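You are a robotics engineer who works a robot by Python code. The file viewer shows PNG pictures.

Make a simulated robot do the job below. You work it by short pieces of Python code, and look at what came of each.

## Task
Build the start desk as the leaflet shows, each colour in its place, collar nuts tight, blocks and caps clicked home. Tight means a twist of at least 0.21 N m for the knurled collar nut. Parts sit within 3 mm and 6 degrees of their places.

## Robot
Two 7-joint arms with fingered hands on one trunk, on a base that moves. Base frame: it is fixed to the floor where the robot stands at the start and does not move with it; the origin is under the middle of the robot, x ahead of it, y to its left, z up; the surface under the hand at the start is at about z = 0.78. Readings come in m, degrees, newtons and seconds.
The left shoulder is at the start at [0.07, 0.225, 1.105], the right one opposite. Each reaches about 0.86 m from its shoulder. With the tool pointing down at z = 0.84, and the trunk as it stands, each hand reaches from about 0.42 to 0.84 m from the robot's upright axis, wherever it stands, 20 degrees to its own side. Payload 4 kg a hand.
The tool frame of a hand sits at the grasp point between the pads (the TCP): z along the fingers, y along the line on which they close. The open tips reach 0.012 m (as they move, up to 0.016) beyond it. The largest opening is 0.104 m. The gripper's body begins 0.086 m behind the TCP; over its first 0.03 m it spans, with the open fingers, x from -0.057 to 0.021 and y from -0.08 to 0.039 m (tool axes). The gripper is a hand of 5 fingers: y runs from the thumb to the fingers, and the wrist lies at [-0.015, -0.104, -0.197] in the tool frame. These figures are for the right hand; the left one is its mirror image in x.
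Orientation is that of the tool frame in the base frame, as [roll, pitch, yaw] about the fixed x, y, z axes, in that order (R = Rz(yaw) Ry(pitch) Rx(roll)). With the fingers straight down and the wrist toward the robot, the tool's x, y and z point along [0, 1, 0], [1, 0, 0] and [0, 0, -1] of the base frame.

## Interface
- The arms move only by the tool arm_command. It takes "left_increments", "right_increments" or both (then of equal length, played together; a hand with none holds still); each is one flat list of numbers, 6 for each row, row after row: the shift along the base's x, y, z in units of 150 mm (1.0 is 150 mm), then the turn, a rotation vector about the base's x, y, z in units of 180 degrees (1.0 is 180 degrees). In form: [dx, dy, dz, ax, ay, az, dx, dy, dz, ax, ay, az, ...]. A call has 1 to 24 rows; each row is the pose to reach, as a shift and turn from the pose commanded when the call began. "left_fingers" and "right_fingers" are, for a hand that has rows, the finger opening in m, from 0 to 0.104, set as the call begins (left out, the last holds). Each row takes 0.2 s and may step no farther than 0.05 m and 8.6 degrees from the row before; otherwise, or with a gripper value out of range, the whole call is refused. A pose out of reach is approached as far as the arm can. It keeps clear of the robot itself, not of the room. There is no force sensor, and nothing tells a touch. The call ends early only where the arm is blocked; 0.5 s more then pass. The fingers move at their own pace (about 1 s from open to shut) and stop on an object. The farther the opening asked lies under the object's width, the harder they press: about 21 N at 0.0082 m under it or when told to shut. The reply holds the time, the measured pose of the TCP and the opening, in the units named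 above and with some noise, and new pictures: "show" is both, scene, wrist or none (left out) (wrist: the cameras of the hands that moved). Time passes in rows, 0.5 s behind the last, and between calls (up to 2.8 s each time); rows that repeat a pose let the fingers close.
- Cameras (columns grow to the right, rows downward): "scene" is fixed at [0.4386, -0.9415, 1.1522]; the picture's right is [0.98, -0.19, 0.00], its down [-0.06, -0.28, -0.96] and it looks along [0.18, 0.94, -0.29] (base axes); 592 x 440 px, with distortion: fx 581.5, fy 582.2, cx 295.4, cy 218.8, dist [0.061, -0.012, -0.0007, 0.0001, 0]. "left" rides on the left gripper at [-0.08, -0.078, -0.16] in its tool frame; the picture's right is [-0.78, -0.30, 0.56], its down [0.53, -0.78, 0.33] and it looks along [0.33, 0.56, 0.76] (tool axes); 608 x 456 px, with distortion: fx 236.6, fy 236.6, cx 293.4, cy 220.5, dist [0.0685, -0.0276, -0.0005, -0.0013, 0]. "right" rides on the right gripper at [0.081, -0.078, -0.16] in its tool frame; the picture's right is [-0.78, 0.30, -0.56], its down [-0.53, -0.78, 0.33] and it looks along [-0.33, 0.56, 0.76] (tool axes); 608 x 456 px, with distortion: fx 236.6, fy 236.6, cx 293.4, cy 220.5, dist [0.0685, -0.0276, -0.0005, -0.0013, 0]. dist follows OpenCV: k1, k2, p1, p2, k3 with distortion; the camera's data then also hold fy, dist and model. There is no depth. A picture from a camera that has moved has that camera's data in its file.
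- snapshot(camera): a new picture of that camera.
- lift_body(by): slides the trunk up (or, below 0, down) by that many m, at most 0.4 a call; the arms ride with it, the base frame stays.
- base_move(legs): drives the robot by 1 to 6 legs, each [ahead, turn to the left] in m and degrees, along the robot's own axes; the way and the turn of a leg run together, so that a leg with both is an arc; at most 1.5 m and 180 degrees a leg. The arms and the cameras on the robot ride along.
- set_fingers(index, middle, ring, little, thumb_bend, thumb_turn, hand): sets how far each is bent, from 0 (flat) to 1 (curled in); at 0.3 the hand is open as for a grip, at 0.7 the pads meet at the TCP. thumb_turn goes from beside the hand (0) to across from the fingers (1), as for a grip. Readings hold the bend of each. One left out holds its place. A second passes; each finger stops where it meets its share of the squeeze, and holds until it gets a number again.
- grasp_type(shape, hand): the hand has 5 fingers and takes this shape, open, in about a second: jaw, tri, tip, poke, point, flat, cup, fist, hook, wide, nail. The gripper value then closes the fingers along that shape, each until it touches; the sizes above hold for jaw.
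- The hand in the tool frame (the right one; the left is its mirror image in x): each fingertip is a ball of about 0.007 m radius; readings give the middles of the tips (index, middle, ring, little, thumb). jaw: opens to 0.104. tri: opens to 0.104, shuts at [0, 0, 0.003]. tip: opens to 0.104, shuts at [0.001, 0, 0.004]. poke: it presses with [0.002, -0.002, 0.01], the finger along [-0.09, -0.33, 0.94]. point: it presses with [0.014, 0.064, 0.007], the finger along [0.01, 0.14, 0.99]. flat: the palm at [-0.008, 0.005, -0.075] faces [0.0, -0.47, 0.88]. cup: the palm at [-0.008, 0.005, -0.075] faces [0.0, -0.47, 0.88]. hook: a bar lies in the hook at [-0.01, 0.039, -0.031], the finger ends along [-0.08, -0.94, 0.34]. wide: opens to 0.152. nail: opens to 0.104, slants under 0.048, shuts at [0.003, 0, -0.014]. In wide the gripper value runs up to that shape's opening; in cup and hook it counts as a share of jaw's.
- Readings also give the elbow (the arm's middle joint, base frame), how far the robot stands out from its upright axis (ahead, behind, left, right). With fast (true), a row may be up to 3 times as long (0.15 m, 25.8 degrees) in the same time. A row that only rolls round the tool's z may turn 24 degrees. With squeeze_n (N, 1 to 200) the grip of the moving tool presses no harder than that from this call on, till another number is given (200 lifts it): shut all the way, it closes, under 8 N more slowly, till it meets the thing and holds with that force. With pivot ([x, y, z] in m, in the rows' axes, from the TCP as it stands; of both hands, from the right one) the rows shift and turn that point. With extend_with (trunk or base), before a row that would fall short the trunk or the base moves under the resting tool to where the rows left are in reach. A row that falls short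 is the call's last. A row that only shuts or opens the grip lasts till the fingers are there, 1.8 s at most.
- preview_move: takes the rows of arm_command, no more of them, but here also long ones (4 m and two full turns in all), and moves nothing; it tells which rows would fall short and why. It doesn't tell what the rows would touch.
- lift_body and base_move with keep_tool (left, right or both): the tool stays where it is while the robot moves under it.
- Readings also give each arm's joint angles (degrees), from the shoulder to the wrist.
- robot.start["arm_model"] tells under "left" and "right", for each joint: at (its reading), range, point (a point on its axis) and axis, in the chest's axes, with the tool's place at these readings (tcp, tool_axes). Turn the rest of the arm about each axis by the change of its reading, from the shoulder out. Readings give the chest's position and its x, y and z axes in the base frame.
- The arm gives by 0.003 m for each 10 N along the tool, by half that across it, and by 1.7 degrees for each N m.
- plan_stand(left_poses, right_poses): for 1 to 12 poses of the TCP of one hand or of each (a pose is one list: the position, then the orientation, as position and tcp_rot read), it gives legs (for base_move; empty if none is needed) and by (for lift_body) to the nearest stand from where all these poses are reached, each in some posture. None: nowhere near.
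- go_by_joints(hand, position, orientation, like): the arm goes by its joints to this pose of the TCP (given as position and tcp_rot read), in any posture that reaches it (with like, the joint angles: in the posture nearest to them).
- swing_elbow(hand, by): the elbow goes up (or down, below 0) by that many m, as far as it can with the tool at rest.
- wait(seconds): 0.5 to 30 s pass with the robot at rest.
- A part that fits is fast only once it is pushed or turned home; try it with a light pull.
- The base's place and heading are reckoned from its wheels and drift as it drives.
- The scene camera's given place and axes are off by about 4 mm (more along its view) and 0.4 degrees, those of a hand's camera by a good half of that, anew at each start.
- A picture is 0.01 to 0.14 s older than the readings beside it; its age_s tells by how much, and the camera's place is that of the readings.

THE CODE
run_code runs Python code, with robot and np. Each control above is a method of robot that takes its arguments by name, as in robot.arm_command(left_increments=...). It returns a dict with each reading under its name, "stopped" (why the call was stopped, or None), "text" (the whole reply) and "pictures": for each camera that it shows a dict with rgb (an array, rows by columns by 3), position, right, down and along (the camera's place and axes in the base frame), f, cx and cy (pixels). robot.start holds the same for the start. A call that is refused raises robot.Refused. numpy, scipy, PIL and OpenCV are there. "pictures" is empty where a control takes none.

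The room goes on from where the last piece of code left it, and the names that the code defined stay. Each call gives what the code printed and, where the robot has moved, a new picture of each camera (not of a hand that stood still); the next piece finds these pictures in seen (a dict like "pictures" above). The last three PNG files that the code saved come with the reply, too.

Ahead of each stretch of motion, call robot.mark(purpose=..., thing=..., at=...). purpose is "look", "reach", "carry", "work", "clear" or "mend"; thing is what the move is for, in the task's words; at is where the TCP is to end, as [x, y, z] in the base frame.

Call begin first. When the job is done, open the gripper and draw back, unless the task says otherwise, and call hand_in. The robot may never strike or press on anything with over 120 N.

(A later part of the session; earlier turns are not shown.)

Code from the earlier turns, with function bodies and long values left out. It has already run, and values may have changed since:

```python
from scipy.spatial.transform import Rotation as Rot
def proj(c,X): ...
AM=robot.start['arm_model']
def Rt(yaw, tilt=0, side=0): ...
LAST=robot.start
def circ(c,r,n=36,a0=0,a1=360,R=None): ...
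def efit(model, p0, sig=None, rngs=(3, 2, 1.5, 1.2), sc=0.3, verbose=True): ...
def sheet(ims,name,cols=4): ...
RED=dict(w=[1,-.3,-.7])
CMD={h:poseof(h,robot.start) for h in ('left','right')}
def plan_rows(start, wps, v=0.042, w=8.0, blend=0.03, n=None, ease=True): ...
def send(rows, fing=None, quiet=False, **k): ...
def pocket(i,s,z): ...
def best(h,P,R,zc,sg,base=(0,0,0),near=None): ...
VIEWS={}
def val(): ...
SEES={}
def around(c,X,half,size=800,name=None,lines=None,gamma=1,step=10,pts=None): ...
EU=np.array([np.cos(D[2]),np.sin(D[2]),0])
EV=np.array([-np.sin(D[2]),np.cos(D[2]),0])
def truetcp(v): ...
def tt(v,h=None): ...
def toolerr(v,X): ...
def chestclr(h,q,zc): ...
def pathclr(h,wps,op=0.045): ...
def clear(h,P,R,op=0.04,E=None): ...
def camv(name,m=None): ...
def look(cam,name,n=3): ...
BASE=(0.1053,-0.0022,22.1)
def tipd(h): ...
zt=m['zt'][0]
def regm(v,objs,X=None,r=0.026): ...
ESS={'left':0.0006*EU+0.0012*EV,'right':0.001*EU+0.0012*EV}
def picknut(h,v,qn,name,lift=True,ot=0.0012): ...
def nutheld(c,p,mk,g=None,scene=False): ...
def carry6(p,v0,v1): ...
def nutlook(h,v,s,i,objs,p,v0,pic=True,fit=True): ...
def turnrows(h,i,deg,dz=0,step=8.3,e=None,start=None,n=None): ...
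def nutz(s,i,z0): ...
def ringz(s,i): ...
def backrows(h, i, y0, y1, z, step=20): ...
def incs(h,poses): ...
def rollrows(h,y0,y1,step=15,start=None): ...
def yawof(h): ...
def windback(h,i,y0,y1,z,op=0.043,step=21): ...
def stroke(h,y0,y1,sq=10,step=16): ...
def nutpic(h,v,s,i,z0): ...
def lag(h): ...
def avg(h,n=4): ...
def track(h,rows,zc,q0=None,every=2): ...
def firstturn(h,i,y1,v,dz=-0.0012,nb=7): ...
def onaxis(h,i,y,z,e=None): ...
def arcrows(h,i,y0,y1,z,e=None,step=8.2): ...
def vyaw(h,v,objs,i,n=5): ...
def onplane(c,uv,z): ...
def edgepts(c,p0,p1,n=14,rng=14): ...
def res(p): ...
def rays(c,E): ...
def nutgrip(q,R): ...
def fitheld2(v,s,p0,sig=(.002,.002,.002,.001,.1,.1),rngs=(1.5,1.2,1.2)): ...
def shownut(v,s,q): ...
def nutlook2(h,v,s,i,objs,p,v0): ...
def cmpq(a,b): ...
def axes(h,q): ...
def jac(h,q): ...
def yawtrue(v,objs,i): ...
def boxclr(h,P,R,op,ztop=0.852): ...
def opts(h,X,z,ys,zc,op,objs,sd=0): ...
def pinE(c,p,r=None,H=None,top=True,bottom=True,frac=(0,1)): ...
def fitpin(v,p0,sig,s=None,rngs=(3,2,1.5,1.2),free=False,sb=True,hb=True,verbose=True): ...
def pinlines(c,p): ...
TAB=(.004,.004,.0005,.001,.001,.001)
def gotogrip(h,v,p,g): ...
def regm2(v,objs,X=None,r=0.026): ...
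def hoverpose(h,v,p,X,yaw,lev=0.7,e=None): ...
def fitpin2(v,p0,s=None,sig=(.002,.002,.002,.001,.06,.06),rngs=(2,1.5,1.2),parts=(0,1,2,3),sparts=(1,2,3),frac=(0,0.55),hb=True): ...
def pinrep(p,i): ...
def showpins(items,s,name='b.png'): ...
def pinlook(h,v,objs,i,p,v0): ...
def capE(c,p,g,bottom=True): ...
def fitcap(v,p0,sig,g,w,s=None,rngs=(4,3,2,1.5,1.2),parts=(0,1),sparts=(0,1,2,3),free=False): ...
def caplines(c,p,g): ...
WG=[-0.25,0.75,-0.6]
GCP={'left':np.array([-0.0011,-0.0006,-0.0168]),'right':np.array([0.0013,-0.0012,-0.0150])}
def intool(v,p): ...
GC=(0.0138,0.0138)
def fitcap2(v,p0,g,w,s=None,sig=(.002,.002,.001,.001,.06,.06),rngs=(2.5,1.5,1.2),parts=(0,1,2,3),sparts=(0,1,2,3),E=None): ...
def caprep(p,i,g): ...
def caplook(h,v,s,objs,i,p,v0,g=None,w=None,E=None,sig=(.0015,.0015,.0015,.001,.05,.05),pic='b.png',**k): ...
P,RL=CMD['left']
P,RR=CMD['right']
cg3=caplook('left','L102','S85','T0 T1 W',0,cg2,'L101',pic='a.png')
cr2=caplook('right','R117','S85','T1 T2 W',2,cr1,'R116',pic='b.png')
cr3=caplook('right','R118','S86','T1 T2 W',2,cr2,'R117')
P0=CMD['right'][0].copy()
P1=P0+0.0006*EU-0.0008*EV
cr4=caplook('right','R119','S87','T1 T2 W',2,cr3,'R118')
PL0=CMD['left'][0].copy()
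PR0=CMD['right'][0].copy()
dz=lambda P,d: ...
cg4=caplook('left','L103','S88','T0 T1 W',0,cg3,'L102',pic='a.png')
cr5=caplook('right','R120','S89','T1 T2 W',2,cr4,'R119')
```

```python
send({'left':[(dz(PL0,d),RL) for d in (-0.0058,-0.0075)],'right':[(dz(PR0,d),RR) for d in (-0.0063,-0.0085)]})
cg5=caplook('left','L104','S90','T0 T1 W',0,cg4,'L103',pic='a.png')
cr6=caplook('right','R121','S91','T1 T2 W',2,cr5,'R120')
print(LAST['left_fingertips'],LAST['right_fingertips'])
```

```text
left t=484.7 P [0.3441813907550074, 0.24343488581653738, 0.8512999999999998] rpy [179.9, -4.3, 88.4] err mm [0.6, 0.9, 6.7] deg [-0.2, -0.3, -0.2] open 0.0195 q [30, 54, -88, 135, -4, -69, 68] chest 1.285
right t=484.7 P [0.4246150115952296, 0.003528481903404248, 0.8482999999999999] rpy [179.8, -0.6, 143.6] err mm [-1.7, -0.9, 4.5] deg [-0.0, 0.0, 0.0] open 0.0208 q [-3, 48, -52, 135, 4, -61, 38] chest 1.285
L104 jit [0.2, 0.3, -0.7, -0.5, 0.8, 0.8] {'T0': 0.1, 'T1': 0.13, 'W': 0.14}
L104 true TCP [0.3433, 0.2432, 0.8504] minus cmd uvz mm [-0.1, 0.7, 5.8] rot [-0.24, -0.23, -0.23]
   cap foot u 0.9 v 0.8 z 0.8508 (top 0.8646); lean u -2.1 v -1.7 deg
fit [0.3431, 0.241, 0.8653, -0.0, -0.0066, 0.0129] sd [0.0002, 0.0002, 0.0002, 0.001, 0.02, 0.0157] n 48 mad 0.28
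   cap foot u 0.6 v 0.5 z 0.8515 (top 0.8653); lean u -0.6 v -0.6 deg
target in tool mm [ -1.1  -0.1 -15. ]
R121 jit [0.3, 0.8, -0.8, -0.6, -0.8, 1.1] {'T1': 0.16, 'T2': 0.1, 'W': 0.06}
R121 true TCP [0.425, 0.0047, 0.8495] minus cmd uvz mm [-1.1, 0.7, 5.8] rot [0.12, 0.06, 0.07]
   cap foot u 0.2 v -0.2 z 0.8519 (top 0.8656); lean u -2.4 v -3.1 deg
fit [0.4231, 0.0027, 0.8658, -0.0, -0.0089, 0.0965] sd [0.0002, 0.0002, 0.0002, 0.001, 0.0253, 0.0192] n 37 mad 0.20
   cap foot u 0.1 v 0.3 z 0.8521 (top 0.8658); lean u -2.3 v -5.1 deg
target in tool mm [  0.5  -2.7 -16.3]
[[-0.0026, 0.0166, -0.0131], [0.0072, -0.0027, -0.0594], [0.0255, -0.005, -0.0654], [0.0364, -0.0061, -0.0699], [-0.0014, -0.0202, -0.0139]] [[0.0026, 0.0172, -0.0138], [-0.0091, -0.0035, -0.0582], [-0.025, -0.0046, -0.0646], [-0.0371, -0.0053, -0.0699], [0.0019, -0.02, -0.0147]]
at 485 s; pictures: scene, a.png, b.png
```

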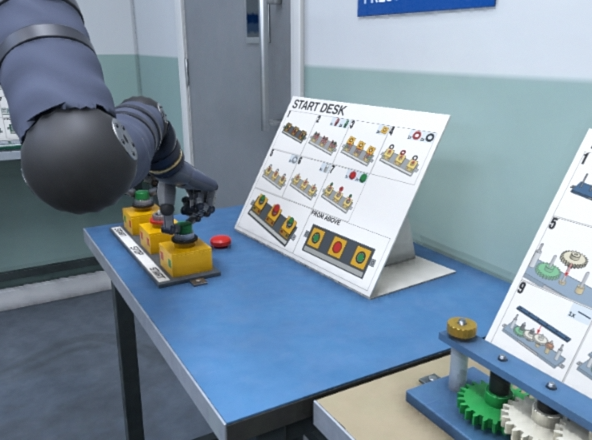

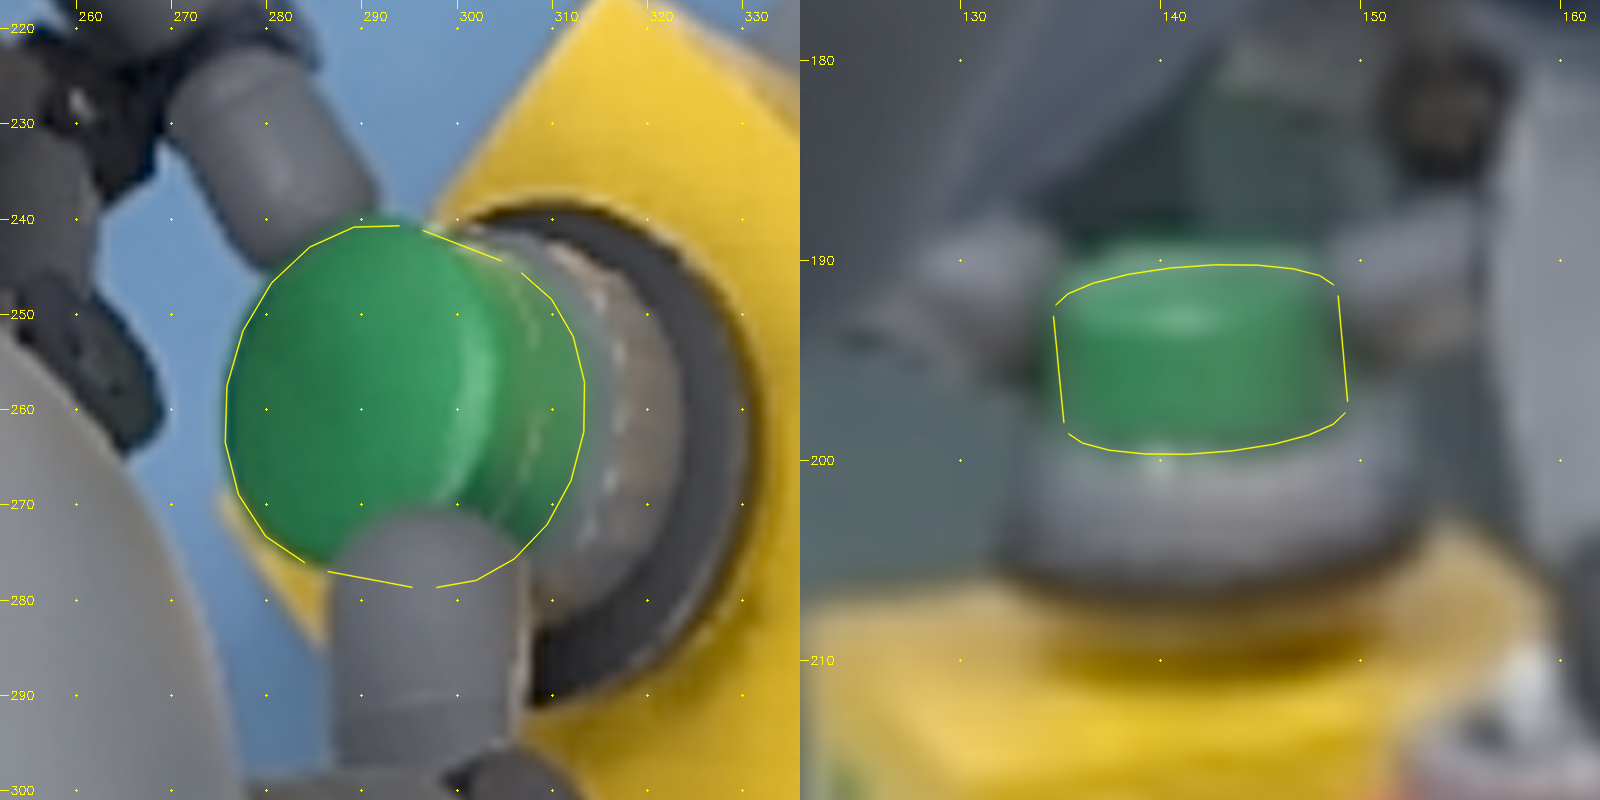

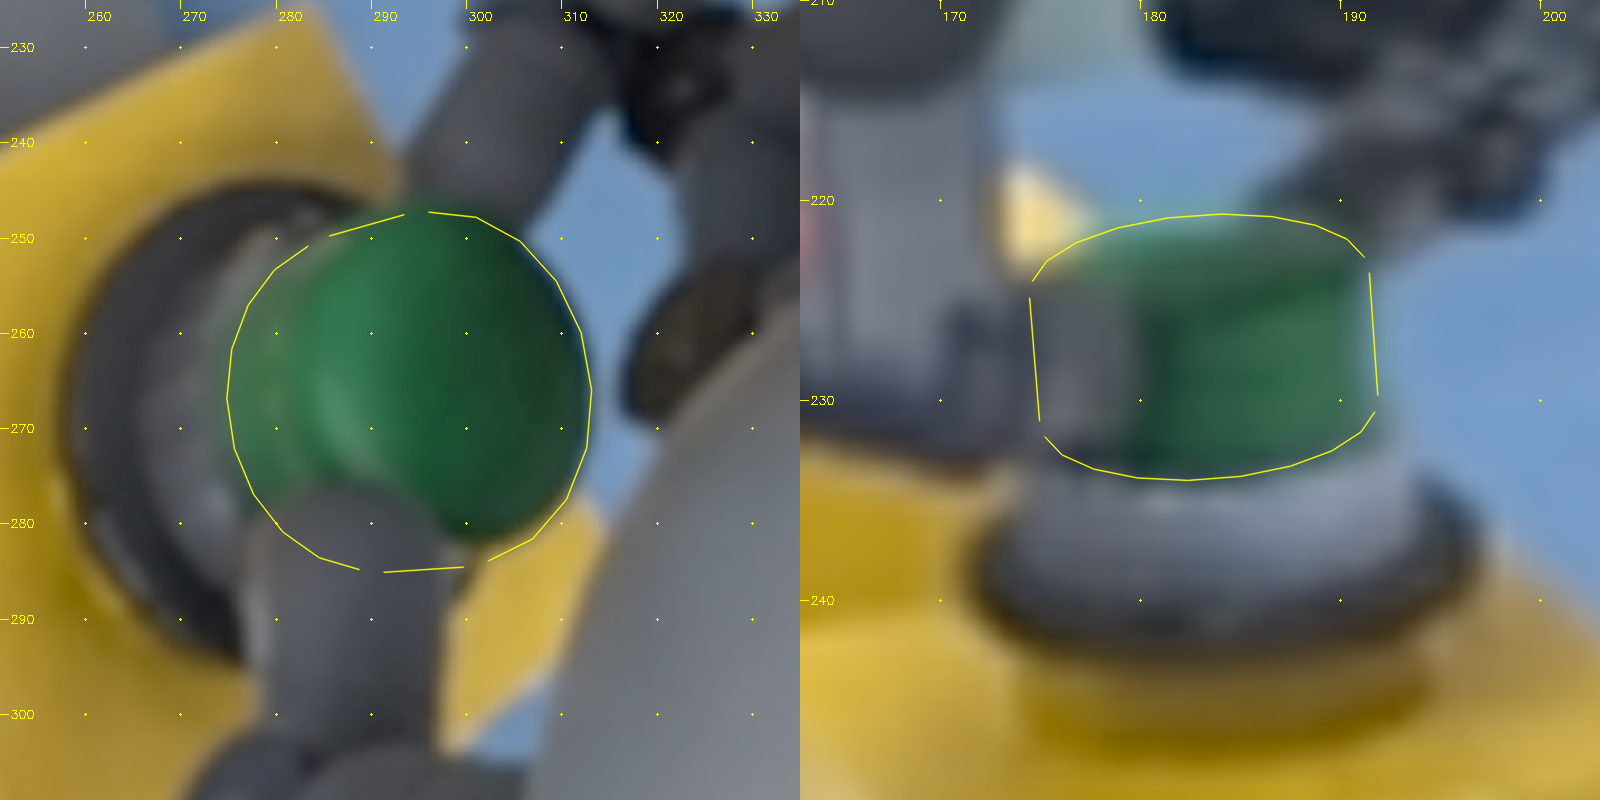

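```python
robot.mark(purpose='work',thing='green caps, light pull',at=dz(PR0,0.002).tolist())
send({'left':[(dz(PL0,d),RL) for d in (-0.003,-0.002,0.0005,0.0025)],'right':[(dz(PR0,d),RR) for d in (-0.004,-0.003,-0.0005,0.0018)]},{'left':0.0,'right':0.0},squeeze_n=3)
cg6=caplook('left','L105','S92','T0 T1 W',0,cg5,'L104',pic='a.png',sig=(.0015,.0015,.003,.001,.05,.05),rngs=(3.5,2,1.2))
cr7=caplook('right','R122','S93','T1 T2 W',2,cr6,'R121',sig=(.0015,.0015,.003,.001,.05,.05),rngs=(3.5,2,1.2))
print(LAST['left_fingertips'],LAST['right_fingertips'])
```

```text
left t=486.0 P [0.3444932322612975, 0.2446318632077001, 0.8526999999999999] rpy [-179.5, -4.5, 88.5] err mm [0.9, 2.1, -1.9] deg [0.0, 0.3, -0.0] open 0.0207 q [30, 54, -88, 136, -3, -70, 67] chest 1.283
right t=486.0 P [0.42463081979413075, 0.0051284038080131895, 0.8518999999999999] rpy [-179.8, -0.8, 143.6] err mm [-1.7, 0.7, -2.2] deg [-0.2, 0.4, 0.0] open 0.0199 q [-2, 48, -52, 136, 4, -62, 38] chest 1.283
L105 jit [0.8, -0.2, 0.3, 0.5, 1.3, 0.3] {'T0': 0.08, 'T1': 0.13, 'W': 0.12}
L105 true TCP [0.3433, 0.2439, 0.852] minus cmd uvz mm [0.2, 1.4, -2.6] rot [-0.06, 0.15, -0.14]
   cap foot u 0.8 v 1.2 z 0.8531 (top 0.8669); lean u -0.3 v -0.9 deg
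fit [0.343, 0.2411, 0.8653, 0.0, 0.003, 0.006] sd [0.0002, 0.0002, 0.0002, 0.001, 0.0203, 0.0155] n 51 mad 0.30
   cap foot u 0.3 v 0.5 z 0.8515 (top 0.8653); lean u 0.1 v -0.4 deg
target in tool mm [ -1.8  -0.3 -13.5]
R122 jit [0.5, 0.0, -0.3, 1.6, -0.2, -0.9] {'T1': 0.17, 'T2': 0.09, 'W': 0.06}
R122 true TCP [0.4245, 0.0047, 0.852] minus cmd uvz mm [-1.6, 0.8, -2.0] rot [-0.19, 0.25, -0.03]
   cap foot u -0.3 v 0.4 z 0.8546 (top 0.8683); lean u -2.0 v -4.8 deg
fit [0.4231, 0.0028, 0.8658, 0.0, -0.0076, 0.0783] sd [0.0002, 0.0002, 0.0002, 0.001, 0.022, 0.0197] n 39 mad 0.15
   cap foot u 0.1 v 0.1 z 0.8520 (top 0.8658); lean u -1.9 v -4.1 deg
target in tool mm [  0.2  -2.3 -13.7]
[[-0.0018, 0.0174, -0.0128], [0.0069, -0.0036, -0.0549], [0.0244, -0.0056, -0.0628], [0.0357, -0.0065, -0.068], [-0.0026, -0.0204, -0.0157]] [[0.0029, 0.0167, -0.0128], [-0.0093, -0.0028, -0.0561], [-0.0248, -0.0057, -0.0631], [-0.0373, -0.0074, -0.0678], [0.0028, -0.0192, -0.0145]]
at 486 s; pictures: scene, a.png, b.png
```

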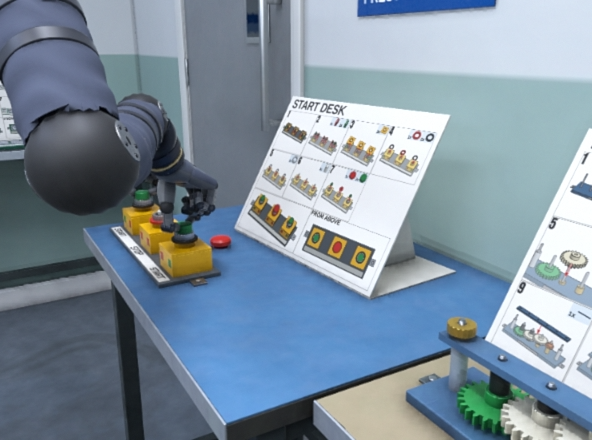

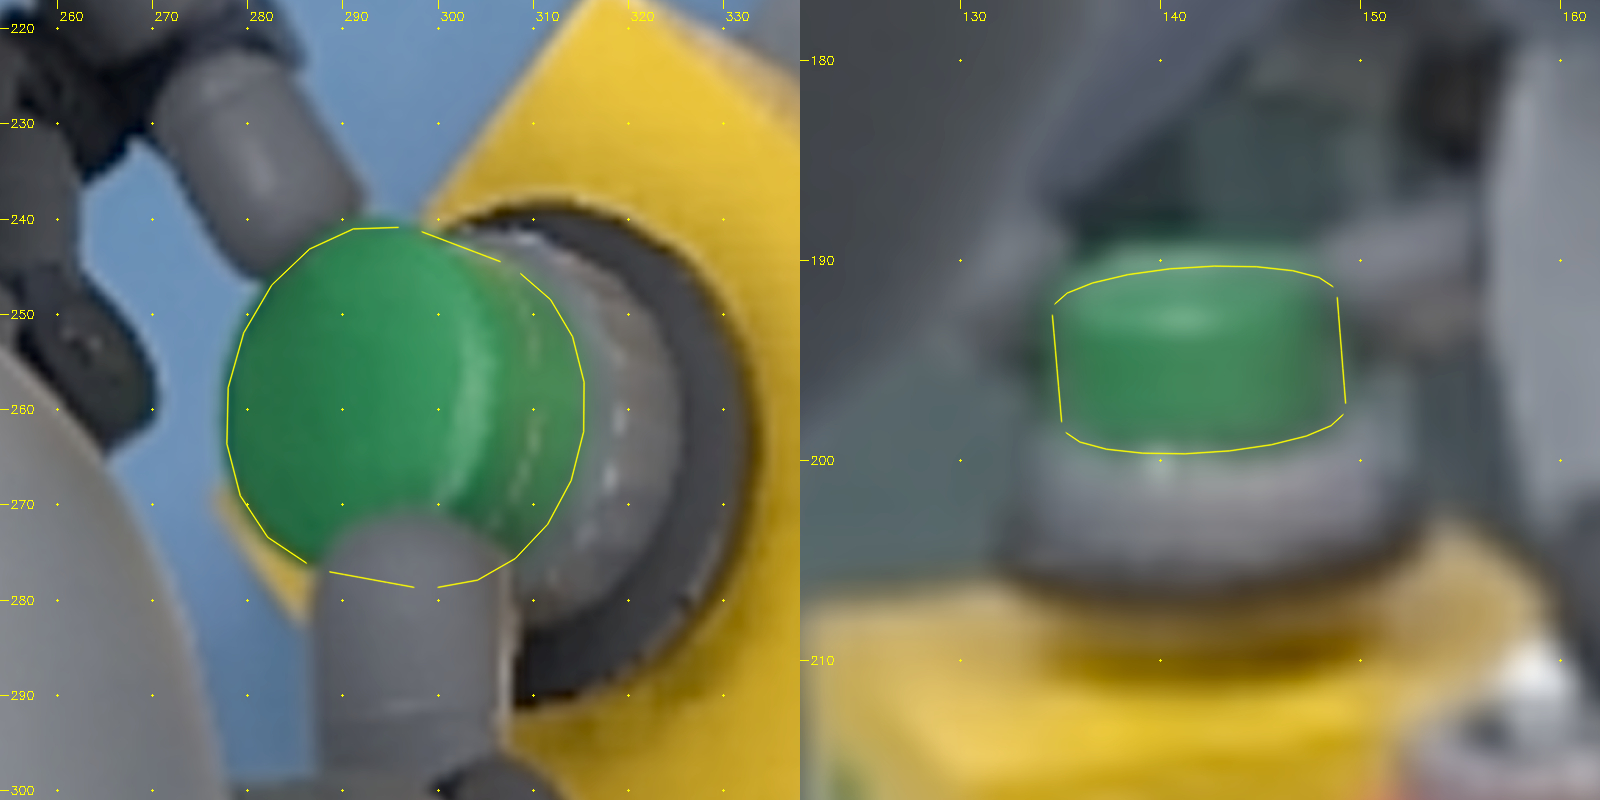

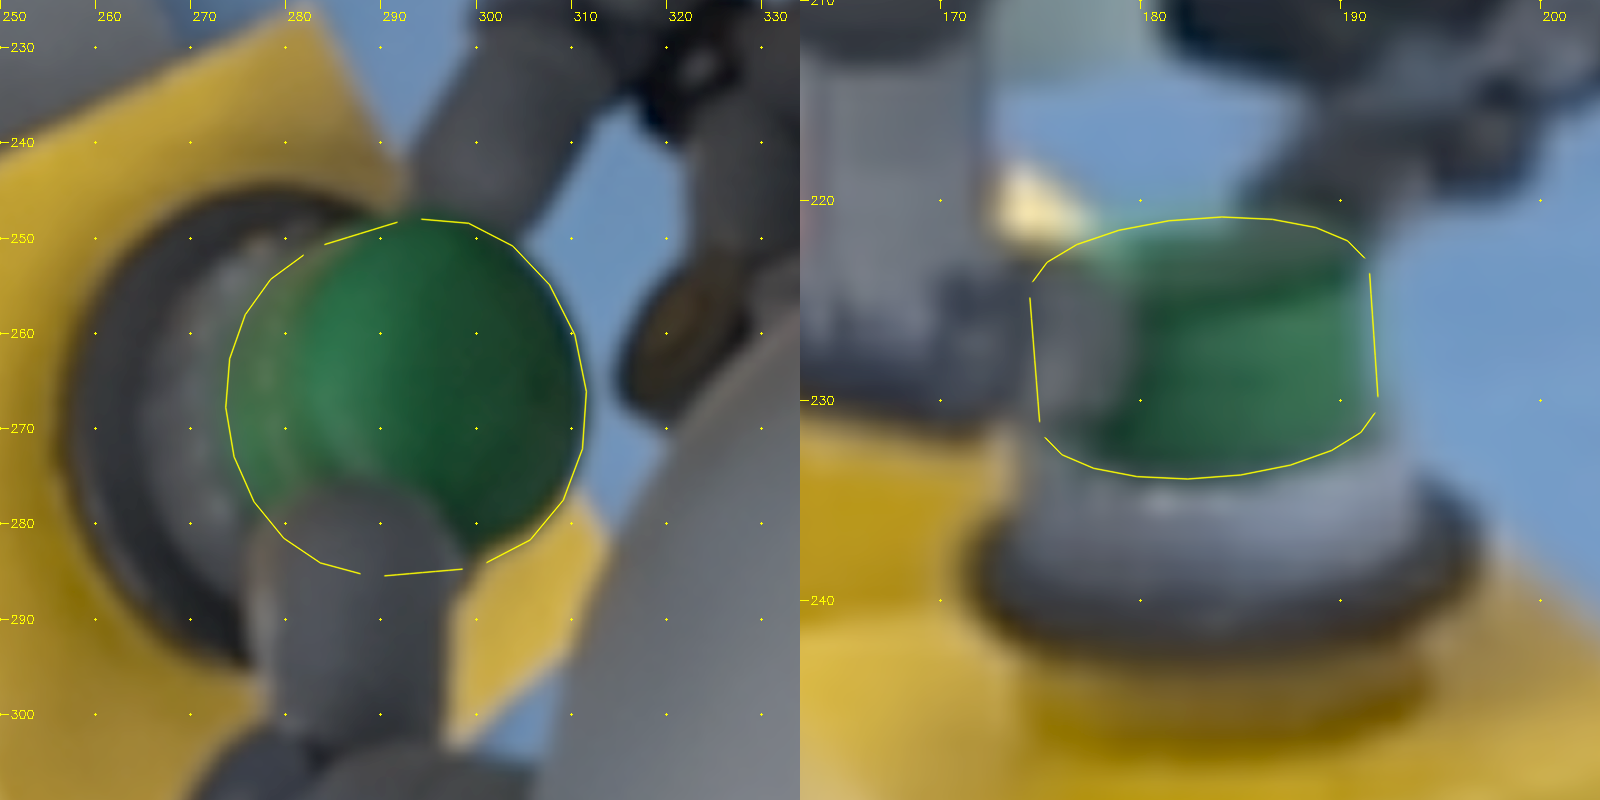

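```python
print(RED,WG,TAB,GC,ESS,GCP)
m=val();print({k:np.round(v,4).tolist() for k,v in m.items() if k.startswith('c') and len(k)<4})
```

```text
{'w': [1, -0.3, -0.7]} [-0.25, 0.75, -0.6] (0.004, 0.004, 0.0005, 0.001, 0.001, 0.001) (0.0138, 0.0138) {'left': array([-0.00032471,  0.00157942,  0.        ]), 'right': array([0.0005614 , 0.00145768, 0.        ])} {'left': array([-0.0011, -0.0006, -0.0168]), 'right': array([ 0.0013, -0.0012, -0.016 ])}
{'c1': [0.5253, 0.0419], 'c2': [0.4887, 0.1187], 'c3': [0.6825, 0.4157]}
at 486 s; pictures: none, as the robot has not moved
```

```python
zc=1.284
print('pick');opts('left',m['c2'],0.777,(20,30,40,50,60,70),zc,0.05,'c2')
print('hover');opts('left',m['c2'],0.815,(30,40,50),zc,0.05,'c2')
print('place');opts('left',pocket(1,0,0),0.848,(30,40,50,60,70,80),zc,0.05,'c2')
cs=camv('S93')
print('rest right')
for P,y in (((0.44,-0.10,0.92),135),((0.42,-0.14,0.93),125),((0.44,-0.18,0.93),115),((0.40,-0.22,0.93),105),((0.42,-0.25,0.95),100),((0.45,-0.05,0.95),140)):
    R=Rt(y);b=best('right',np.array(P),R,zc,-1,BASE,near=np.array(LAST['right_joint angles']))
    if b is None: print(P,None);continue
    print(P,y,np.round(b[0]).astype(int).tolist(),'elbow',b[1].round(2),proj(cs,b[1]).round(),proj(cs,np.array(P)).round(),'chest %.3f'%chestclr('right',b[0],zc),clear('right',np.array(P),R,0.04,b[1]))
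print(LAST['right_elbow'],proj(cs,np.array(LAST['right_elbow'])),proj(cs,pocket(1,0,0.86)),proj(cs,np.r_[m['c2'],0.79]))
```

```text
pick
left 20 [32, 21, -67, 87, 62, -55, -44] chest 0.163 {'leaf': 0.039, 'belt': 0.473, 'wall': 0.29} {'c2': 0.004} [0.084, 0.044, 0.05]
left 30 [31, 22, -68, 91, 54, -51, -29] chest 0.155 {'leaf': 0.035, 'belt': 0.47, 'wall': 0.288} {'c2': 0.004} [0.079, 0.038, 0.054]
left 40 [30, 23, -69, 94, 44, -48, -13] chest 0.147 {'leaf': 0.032, 'belt': 0.47, 'wall': 0.287} {'c2': 0.005} [0.077, 0.031, 0.058]
left 50 [29, 24, -71, 97, 33, -48, 4] chest 0.138 {'leaf': 0.031, 'belt': 0.471, 'wall': 0.287} {'c2': 0.004} [0.077, 0.024, 0.063]
left 60 [23, 22, -66, 99, 21, -52, 14] chest 0.119 {'leaf': 0.03, 'belt': 0.475, 'wall': 0.289} {'c2': 0.004} [0.079, 0.017, 0.066]
left 70 [23, 21, -68, 100, 12, -56, 29] chest 0.111 {'leaf': 0.032, 'belt': 0.48, 'wall': 0.293} {'c2': 0.005} [0.084, 0.011, 0.061]
hover
left 30 [36, 25, -71, 97, 55, -53, -22] chest 0.163 {'leaf': 0.053, 'belt': 0.475, 'wall': 0.288} {'c2': 0.028} [0.08, 0.042, 0.062]
left 40 [35, 26, -72, 100, 45, -51, -6] chest 0.155 {'leaf': 0.051, 'belt': 0.474, 'wall': 0.287} {'c2': 0.028} [0.077, 0.033, 0.068]
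left 50 [29, 24, -67, 103, 33, -55, 4] chest 0.135 {'leaf': 0.049, 'belt': 0.476, 'wall': 0.287} {'c2': 0.028} [0.077, 0.025, 0.074]
place
left 30 [25, 36, -68, 121, 44, -58, -13] chest 0.076 {'leaf': 0.153, 'belt': 0.552, 'wall': 0.387} {'c2': 0.09} [0.045, 0.007, 0.046]
left 40 [24, 37, -70, 123, 34, -58, 2] chest 0.066 {'leaf': 0.15, 'belt': 0.55, 'wall': 0.386} {'c2': 0.085} [0.046, 0.007, 0.048]
left 50 [16, 35, -64, 125, 24, -62, 10] chest 0.060 {'leaf': 0.148, 'belt': 0.549, 'wall': 0.386} {'c2': 0.08} [0.049, 0.007, 0.051]
left 60 [17, 35, -68, 127, 14, -64, 24] chest 0.056 {'leaf': 0.148, 'belt': 0.551, 'wall': 0.388} {'c2': 0.076} [0.053, 0.007, 0.055]
left 70 [10, 31, -64, 127, 5, -70, 31] chest 0.041 {'leaf': 0.149, 'belt': 0.555, 'wall': 0.392} {'c2': 0.073} [0.059, 0.007, 0.06]
left 80 [5, 27, -61, 128, -4, -75, 36] chest 0.022 {'leaf': 0.144, 'belt': 0.561, 'wall': 0.388} {'c2': 0.071} [0.065, 0.007, 0.066]
rest right
(0.44, -0.1, 0.92) None
(0.42, -0.14, 0.93) None
(0.44, -0.18, 0.93) None
(0.4, -0.22, 0.93) None
(0.42, -0.25, 0.95) None
(0.45, -0.05, 0.95) None
[0.3525, -0.3941, 1.0498] [ 92.13853294 160.53752095] [160.48986665 208.6939125 ] [220.16874296 241.56257832]
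at 486 s; pictures: none, as the robot has not moved
```

```python
print(AM['right']['range'],AM['left']['range'])
q0=np.array(LAST['right_joint angles'])
for P,y in (((0.4263,0.0044,0.875),143),((0.4263,0.0044,0.89),143),((0.44,-0.0,0.89),143),((0.46,-0.03,0.89),135),((0.48,-0.08,0.89),125),((0.50,-0.12,0.89),115),((0.50,-0.18,0.89),105),((0.48,-0.22,0.89),100),((0.48,-0.15,0.86),110),((0.52,-0.18,0.90),110),((0.50,-0.25,0.90),90)):
    R=Rt(y);b=best('right',np.array(P),R,zc,-1,BASE,near=q0)
    if b is None: print(P,None);continue
    print(P,y,np.round(b[0]).astype(int).tolist(),'elbow',b[1].round(2),proj(cs,b[1]).round(),proj(cs,np.array(P)).round(),'chest %.3f'%chestclr('right',b[0],zc),{k:v[0] for k,v in clear('right',np.array(P),R,0.04,b[1]).items()})
for z in (0.87,0.885,0.9):
    print(z);opts('left',CMD['left'][0],z,(88,75,60),zc,0.04,'c2')
```

```text
[[-66.0, 170.0], [-23.0, 147.0], [-147.0, 147.0], [2.0, 144.0], [-164.0, 164.0], [-115.0, 115.0], [-172.0, 172.0]] [[-66.0, 170.0], [-23.0, 147.0], [-147.0, 147.0], [2.0, 144.0], [-164.0, 164.0], [-115.0, 115.0], [-172.0, 172.0]]
(0.4263, 0.0044, 0.875) 143 [2, 49, -54, 139, 6, -67, 40] elbow [ 0.36 -0.4   1.06] [104. 154.] [185. 218.] chest 0.046 {'leaf': 0.167, 'belt': 0.464, 'wall': 0.389}
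(0.4263, 0.0044, 0.89) 143 [3, 49, -54, 141, 7, -69, 40] elbow [ 0.37 -0.4   1.06] [110. 151.] [184. 209.] chest 0.045 {'leaf': 0.174, 'belt': 0.464, 'wall': 0.389}
(0.44, -0.0, 0.89) 143 [10, 53, -58, 140, 10, -67, 44] elbow [ 0.39 -0.4   1.08] [137. 128.] [193. 209.] chest 0.056 {'leaf': 0.165, 'belt': 0.451, 'wall': 0.378}
(0.46, -0.03, 0.89) 135 [2, 56, -49, 141, 8, -66, 48] elbow [ 0.37 -0.42  1.09] [106. 120.] [206. 213.] chest 0.069 {'leaf': 0.157, 'belt': 0.421, 'wall': 0.364}
(0.48, -0.08, 0.89) 125 [6, 69, -56, 142, 4, -62, 66] elbow [ 0.39 -0.46  1.15] [119.  39.] [220. 222.] chest 0.078 {'leaf': 0.156, 'belt': 0.373, 'wall': 0.357}
(0.5, -0.12, 0.89) 115 [2, 76, -53, 141, 2, -61, 78] elbow [ 0.39 -0.47  1.19] [108. -12.] [236. 229.] chest 0.100 {'leaf': 0.153, 'belt': 0.335, 'wall': 0.348}
(0.5, -0.18, 0.89) 105 [28, 88, -86, 142, -5, -58, 99] elbow [ 0.39 -0.48  1.26] [ 103. -127.] [240. 242.] chest 0.113 {'leaf': 0.175, 'belt': 0.313, 'wall': 0.367}
(0.48, -0.22, 0.89) 100 [-10, 95, -56, 143, -15, -58, 112] elbow [ 0.39 -0.49  1.29] [  89. -198.] [227. 253.] chest 0.111 {'leaf': 0.205, 'belt': 0.315, 'wall': 0.399}
(0.48, -0.15, 0.86) 110 [-8, 77, -52, 139, -9, -60, 88] elbow [ 0.37 -0.48  1.19] [ 84. -22.] [224. 256.] chest 0.088 {'leaf': 0.165, 'belt': 0.328, 'wall': 0.376}
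(0.52, -0.18, 0.9) 110 [-42, 45, 11, 140, 20, -60, 34] elbow [ 0.21 -0.46  1.1 ] [-133.  113.] [254. 234.] chest 0.130 {'leaf': 0.163, 'belt': 0.298, 'wall': 0.348}
(0.5, -0.25, 0.9) 90 [-6, 99, -59, 142, -10, -58, 120] elbow [ 0.39 -0.48  1.32] [  85. -246.] [245. 252.] chest 0.147 {'leaf': 0.208, 'belt': 0.289, 'wall': 0.391}
0.87
left 88 [3, 52, -54, 138, 4, -66, 47] chest 0.064 {'leaf': 0.162, 'belt': 0.689, 'wall': 0.386} {'c2': 0.158} [0.025, 0.086, 0.199]
left 75 [7, 57, -55, 136, 14, -57, 36] chest 0.057 {'leaf': 0.164, 'belt': 0.68, 'wall': 0.392} {'c2': 0.153} [0.025, 0.08, 0.19]
left 60 [15, 61, -60, 134, 29, -48, 19] chest 0.057 {'leaf': 0.169, 'belt': 0.673, 'wall': 0.388} {'c2': 0.149} [0.025, 0.074, 0.18]
0.885
left 88 [5, 53, -55, 140, 5, -69, 49] chest 0.062 {'leaf': 0.169, 'belt': 0.692, 'wall': 0.386} {'c2': 0.167} [0.04, 0.096, 0.204]
left 75 [10, 58, -56, 139, 16, -59, 37] chest 0.055 {'leaf': 0.171, 'belt': 0.683, 'wall': 0.392} {'c2': 0.162} [0.04, 0.09, 0.195]
left 60 [18, 62, -61, 136, 30, -50, 20] chest 0.055 {'leaf': 0.176, 'belt': 0.676, 'wall': 0.388} {'c2': 0.158} [0.04, 0.084, 0.187]
0.9
left 88 [8, 54, -56, 143, 7, -71, 50] chest 0.062 {'leaf': 0.176, 'belt': 0.695, 'wall': 0.386} {'c2': 0.176} [0.055, 0.108, 0.209]
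left 75 [12, 59, -57, 141, 17, -61, 38] chest 0.055 {'leaf': 0.178, 'belt': 0.686, 'wall': 0.392} {'c2': 0.172} [0.055, 0.101, 0.201]
left 60 [20, 63, -62, 138, 32, -51, 22] chest 0.055 {'leaf': 0.183, 'belt': 0.68, 'wall': 0.388} {'c2': 0.168} [0.055, 0.093, 0.194]
at 486 s; pictures: none, as the robot has not moved
```

```python
PL=CMD['left'][0].copy();PRr=CMD['right'][0].copy()
RLp=Rt(40);HovL=np.r_[m['c2'],0.812]
wl=[(dz(PL,0.028),RL),(dz(PL,0.036)+0.05*EU-0.02*EV,Rt(76)),(np.r_[m['c2'],0.865]+0.008*EV,Rt(44)),(HovL,RLp)]
wr=[(dz(PRr,0.026),RR),(np.array([0.48,-0.04,0.895]),Rt(135)),(np.array([0.55,-0.15,0.92]),Rt(118))]
for h,w in (('left',wl),('right',wr)):
    rows=plan_rows(CMD[h],w,blend=0.02);print(h,len(rows));pathclr(h,w,0.047)
    fine=plan_rows(CMD[h],w,v=0.01,w=2,blend=0.02)
    print([boxclr(h,P,R,0.047,0.867) for P,R in fine[::2]])
    track(h,rows,zc)
b=best('right',wr[-1][0],wr[-1][1],zc,-1,BASE,near=q0);print(proj(cs,b[1]),proj(cs,wr[-1][0]))
```

```text
left 9
min clearance {'leaf': (0.049, 7), 'belt': (0.475, 4), 'wall': (0.287, 12)}
[[0.004, 0.078, 0.193], [0.018, 0.089, 0.198], [0.025, 0.091, 0.195], [0.027, 0.091, 0.19], [0.029, 0.091, 0.186], [0.029, 0.087, 0.175], [0.03, 0.081, 0.159], [0.031, 0.071, 0.144], [0.038, 0.062, 0.129], [0.049, 0.054, 0.117], [0.063, 0.05, 0.106], [0.073, 0.049, 0.098], [0.083, 0.049, 0.09], [0.084, 0.048, 0.082], [0.08, 0.041, 0.073], [0.078, 0.034, 0.068]]
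([19, 54, -72, 139, 0, -72, 57], np.float64(0.061), 0.165, 0.688)
([26, 52, -66, 132, 21, -62, 39], np.float64(0.104), 0.126, 0.647)
([36, 42, -73, 122, 31, -58, 25], np.float64(0.124), 0.095, 0.572)
([41, 30, -75, 109, 43, -55, 7], np.float64(0.151), 0.074, 0.501)
([35, 26, -72, 100, 45, -51, -7], np.float64(0.154), 0.049, 0.479)
([35, 26, -72, 100, 45, -51, -7], np.float64(0.154), 0.049, 0.479)
right 7
min clearance {'leaf': (0.137, 2), 'belt': (0.291, 7), 'wall': (0.309, 4)}
[[0.184, 0.07, 0.003], [0.192, 0.084, 0.017], [0.207, 0.099, 0.026], [0.226, 0.116, 0.036], [0.245, 0.135, 0.048], [0.264, 0.154, 0.063], [0.285, 0.173, 0.08], [0.306, 0.193, 0.096], [0.327, 0.213, 0.113], [0.348, 0.234, 0.131], [0.367, 0.254, 0.148], [0.38, 0.274, 0.166], [0.389, 0.288, 0.178]]
([1, 49, -53, 139, 6, -65, 40], np.float64(0.047), 0.168, 0.464)
([6, 61, -50, 140, 13, -63, 49], np.float64(0.082), 0.15, 0.401)
([-3, 74, -38, 140, 16, -55, 59], np.float64(0.115), 0.144, 0.335)
([-13, 85, -27, 138, 18, -49, 70], np.float64(0.15), 0.141, 0.291)
([-13, 85, -27, 138, 18, -49, 70], np.float64(0.15), 0.141, 0.291)
[  92.05751822 -107.2960247 ] [271.92360348 212.72849365]
at 486 s; pictures: none, as the robot has not moved
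```

```python
robot.mark(purpose='clear',thing='green caps',at=dz(PL,0.028).tolist())
rl=[(dz(PL,0.0005),RL)]+plan_rows((dz(PL,0.0005),RL),wl,blend=0.02)
rr=[(dz(PRr,0.0005),RR)]+plan_rows((dz(PRr,0.0005),RR),wr,blend=0.02,n=9)
robot.mark(purpose='reach',thing='red cap',at=HovL.tolist())
send({'left':rl,'right':rr},{'left':0.047,'right':0.047})
look('left','L106',4);look('scene','S94',6);tipd('left')
```

```text
left t=489.3 P [0.4905777034008515, 0.12088249031281707, 0.8137999999999999] rpy [-180.0, -0.1, 40.4] err mm [1.9, 2.2, 1.8] deg [0.1, -0.1, -0.2] open 0.0476 q [55, 27, -98, 100, 46, -37, 12] chest 1.285
right t=489.3 P [0.5479130693337058, -0.14909716783450647, 0.9199999999999999] rpy [-179.6, -0.1, 118.6] err mm [-2.1, 0.9, -0.0] deg [-0.1, 0.4, 0.0] open 0.0454 q [-14, 86, -27, 138, 17, -48, 70] chest 1.285
tips [-0.0012  0.0311 -0.0141] [-0.0005 -0.0308 -0.014 ] apart 0.0619
at 489 s; pictures: scene, right, left
```

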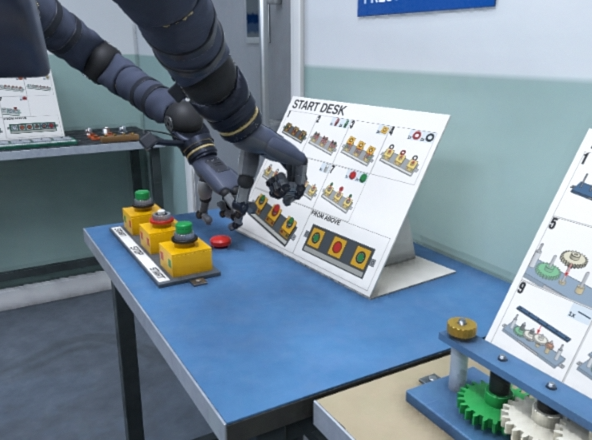

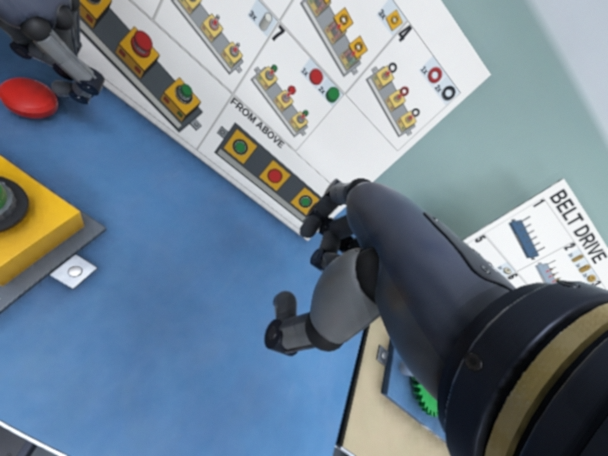

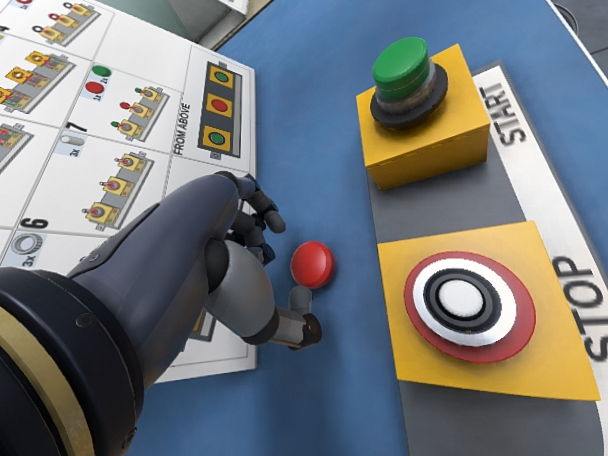

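```python
RC=(0.020,0.0155);WR=[1,-0.3,-0.7]
def redE(c,p,g):
    R=Rot.from_euler('ZYX',[0,p[4],p[5]]).as_matrix();O=np.array(p[:3]);n=R[:,2];B=O-n*g[1]
    hd=pinE(c,np.r_[B+n*0.012,p[3:6]],r=g[0],H=0.006)
    if c['cam']=='scene':
        e=R.T@(c['position']-O);a=np.degrees(np.arctan2(e[1],e[0]))
        hd[0]=circ(O-n*0.0003,0.016,8,a+130,a+230,R=R);hd[1]=circ(B+n*0.0003,0.0138,8,a-55,a+55,R=R)
    return hd
regm('L106','T1 T2 W');tt('L106')
p0=np.r_[m['c2'],zt+RC[1],0,0,0]
rc0=fitcap2('L106',p0,RC,WR,'S94',sig=TAB,E=redE,rngs=(3.5,2,1.3));toolerr('L106',rc0[:3])
c,cs=camv('L106'),camv('S94');L=lambda c,q:[(proj(c,e[0]),(255,255,0)) for e in redE(c,q,RC)]
sheet([around(c,rc0[:3]-[0,0,0.008],42,size=800,gamma=0.7,lines=L(c,rc0)),around(cs,rc0[:3]-[0,0,0.008],20,size=800,gamma=0.7,lines=L(cs,rc0))],'a.png',2)
sheet([around(c,pocket(2,0,0.85),55,size=800,gamma=0.7),around(c,pocket(1,0,0.85),75,size=800,gamma=0.7)],'b.png',2)
```

```text
L106 jit [0.4, 1.1, -0.4, -1.2, 0.8, -0.5] {'T1': 0.31, 'T2': 0.11, 'W': 0.2}
L106 true TCP [0.4895, 0.1223, 0.8131] minus cmd uvz mm [1.9, 3.2, 1.1] rot [0.09, -0.07, -0.02]
fit [0.4897, 0.1198, 0.798, -0.0, -0.0001, 0.0] sd [0.0001, 0.0001, 0.0002, 0.001, 0.001, 0.001] n 56 mad 0.25
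target in tool mm [-1.5  2.1 15. ]
at 489 s; pictures: a.png, b.png
```

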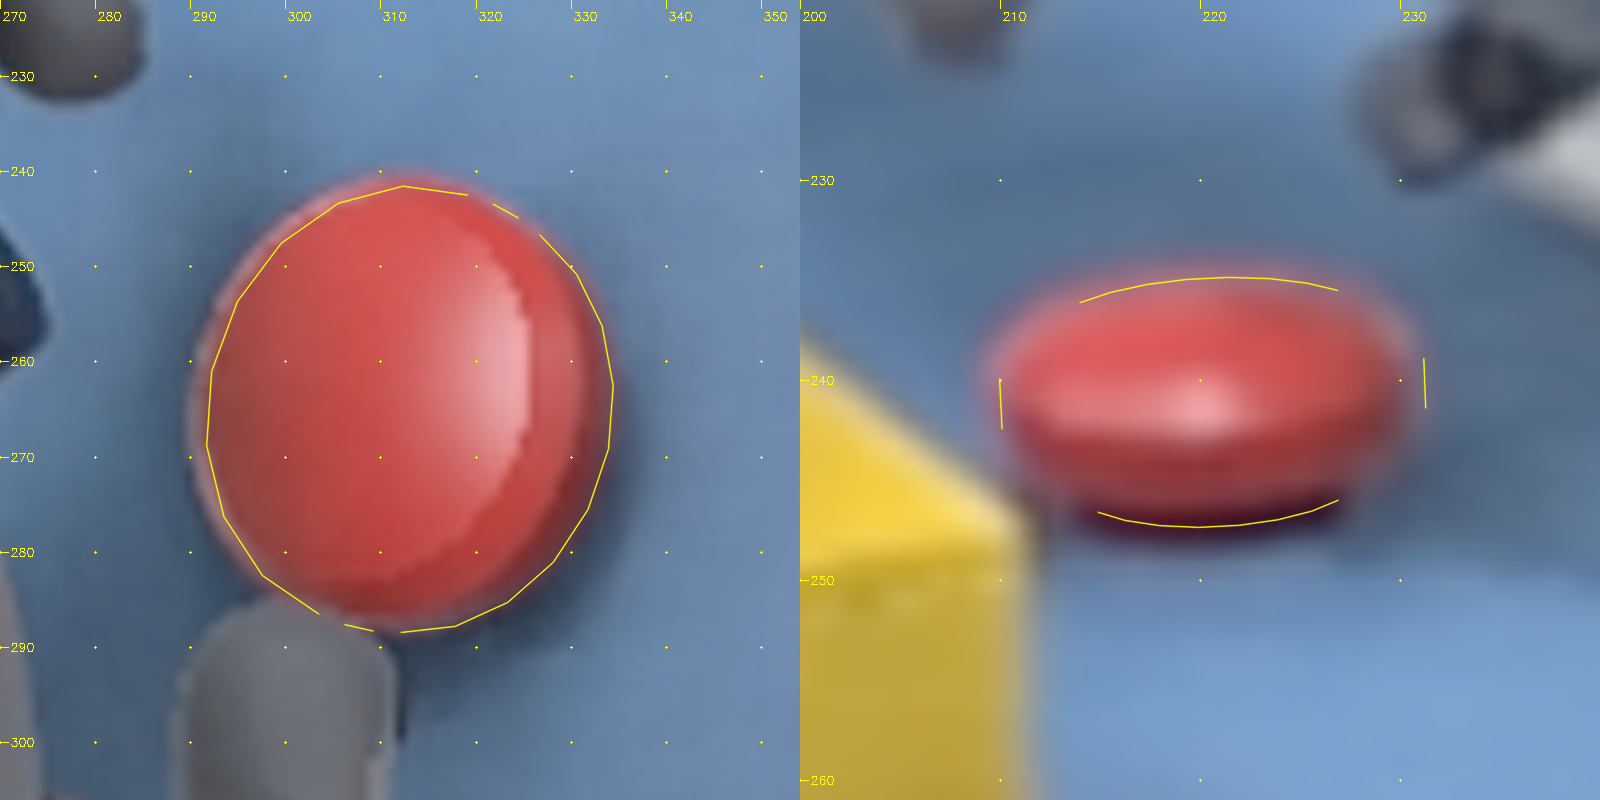

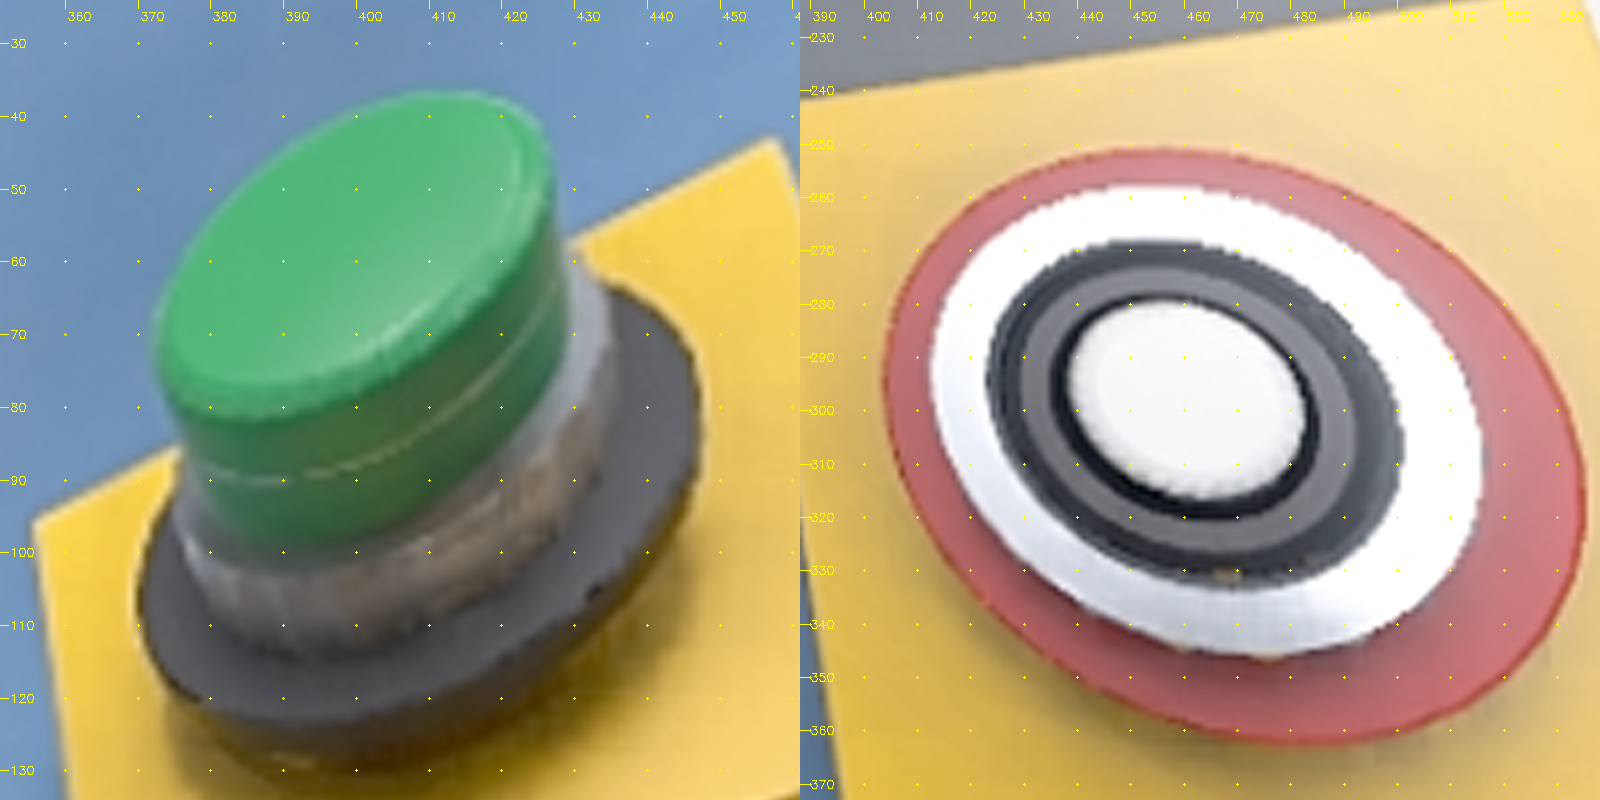

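```python
def redE(c,p,g):
    # g=(r,H,zlo,zhi)
    R=Rot.from_euler('ZYX',[0,p[4],p[5]]).as_matrix();O=np.array(p[:3]);n=R[:,2];B=O-n*g[1]
    hd=pinE(c,np.r_[B+n*g[3],p[3:6]],r=g[0],H=g[3]-g[2])
    if c['cam']=='scene':
        e=R.T@(c['position']-O);a=np.degrees(np.arctan2(e[1],e[0]))
        hd[0]=circ(O-n*0.0003,0.017,8,a+130,a+230,R=R);hd[1]=circ(B+n*0.0003,0.0138,8,a-55,a+55,R=R)
    return hd
WR2=[1,0.3,-0.8]
Pt,Rtr=truetcp('L106');T=np.array(VIEWS['L106']['read']['left_fingertips'])[4];u=proj(c,Pt+Rtr@T)
yy,xx=np.mgrid[:456,:608];mk=~(((xx-u[0])**2+np.minimum(yy-u[1],0)**2)<13.5**2)
def mod(x):
    g=(x[2],x[3],x[4],x[5]);p=np.r_[x[:2],zt+x[3],0,0,0];o=dict(w=WR2,sign=1,thr=4)
    return [(c,e,dict(o,mask=mk)) for e in redE(c,p,g)]+[(cs,e,o) for j,e in enumerate(redE(cs,p,g)) if j!=1]
x=efit(mod,[rc0[0],rc0[1],0.020,0.017,0.007,0.0135],[.003,.003,.001,.001,.0007,.0015],rngs=(3,2,1.3))
RC=(x[2],x[3],x[4],x[5]);rc0=np.r_[x[:2],zt+x[3],0,0,0];toolerr('L106',rc0[:3])
sheet([around(c,rc0[:3]-[0,0,0.008],42,size=800,gamma=0.7,lines=L(c,rc0)),around(cs,rc0[:3]-[0,0,0.008],20,size=800,gamma=0.7,lines=L(cs,rc0))],'a.png',2)
```

```text
fit [0.4889, 0.1196, 0.0197, 0.0171, 0.0083, 0.0174] sd [0.0002, 0.0001, 0.0001, 0.0002, 0.0004, 0.0004] n 48 mad 0.12
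target in tool mm [-2.2  1.7 15. ]
at 489 s; pictures: a.png
```

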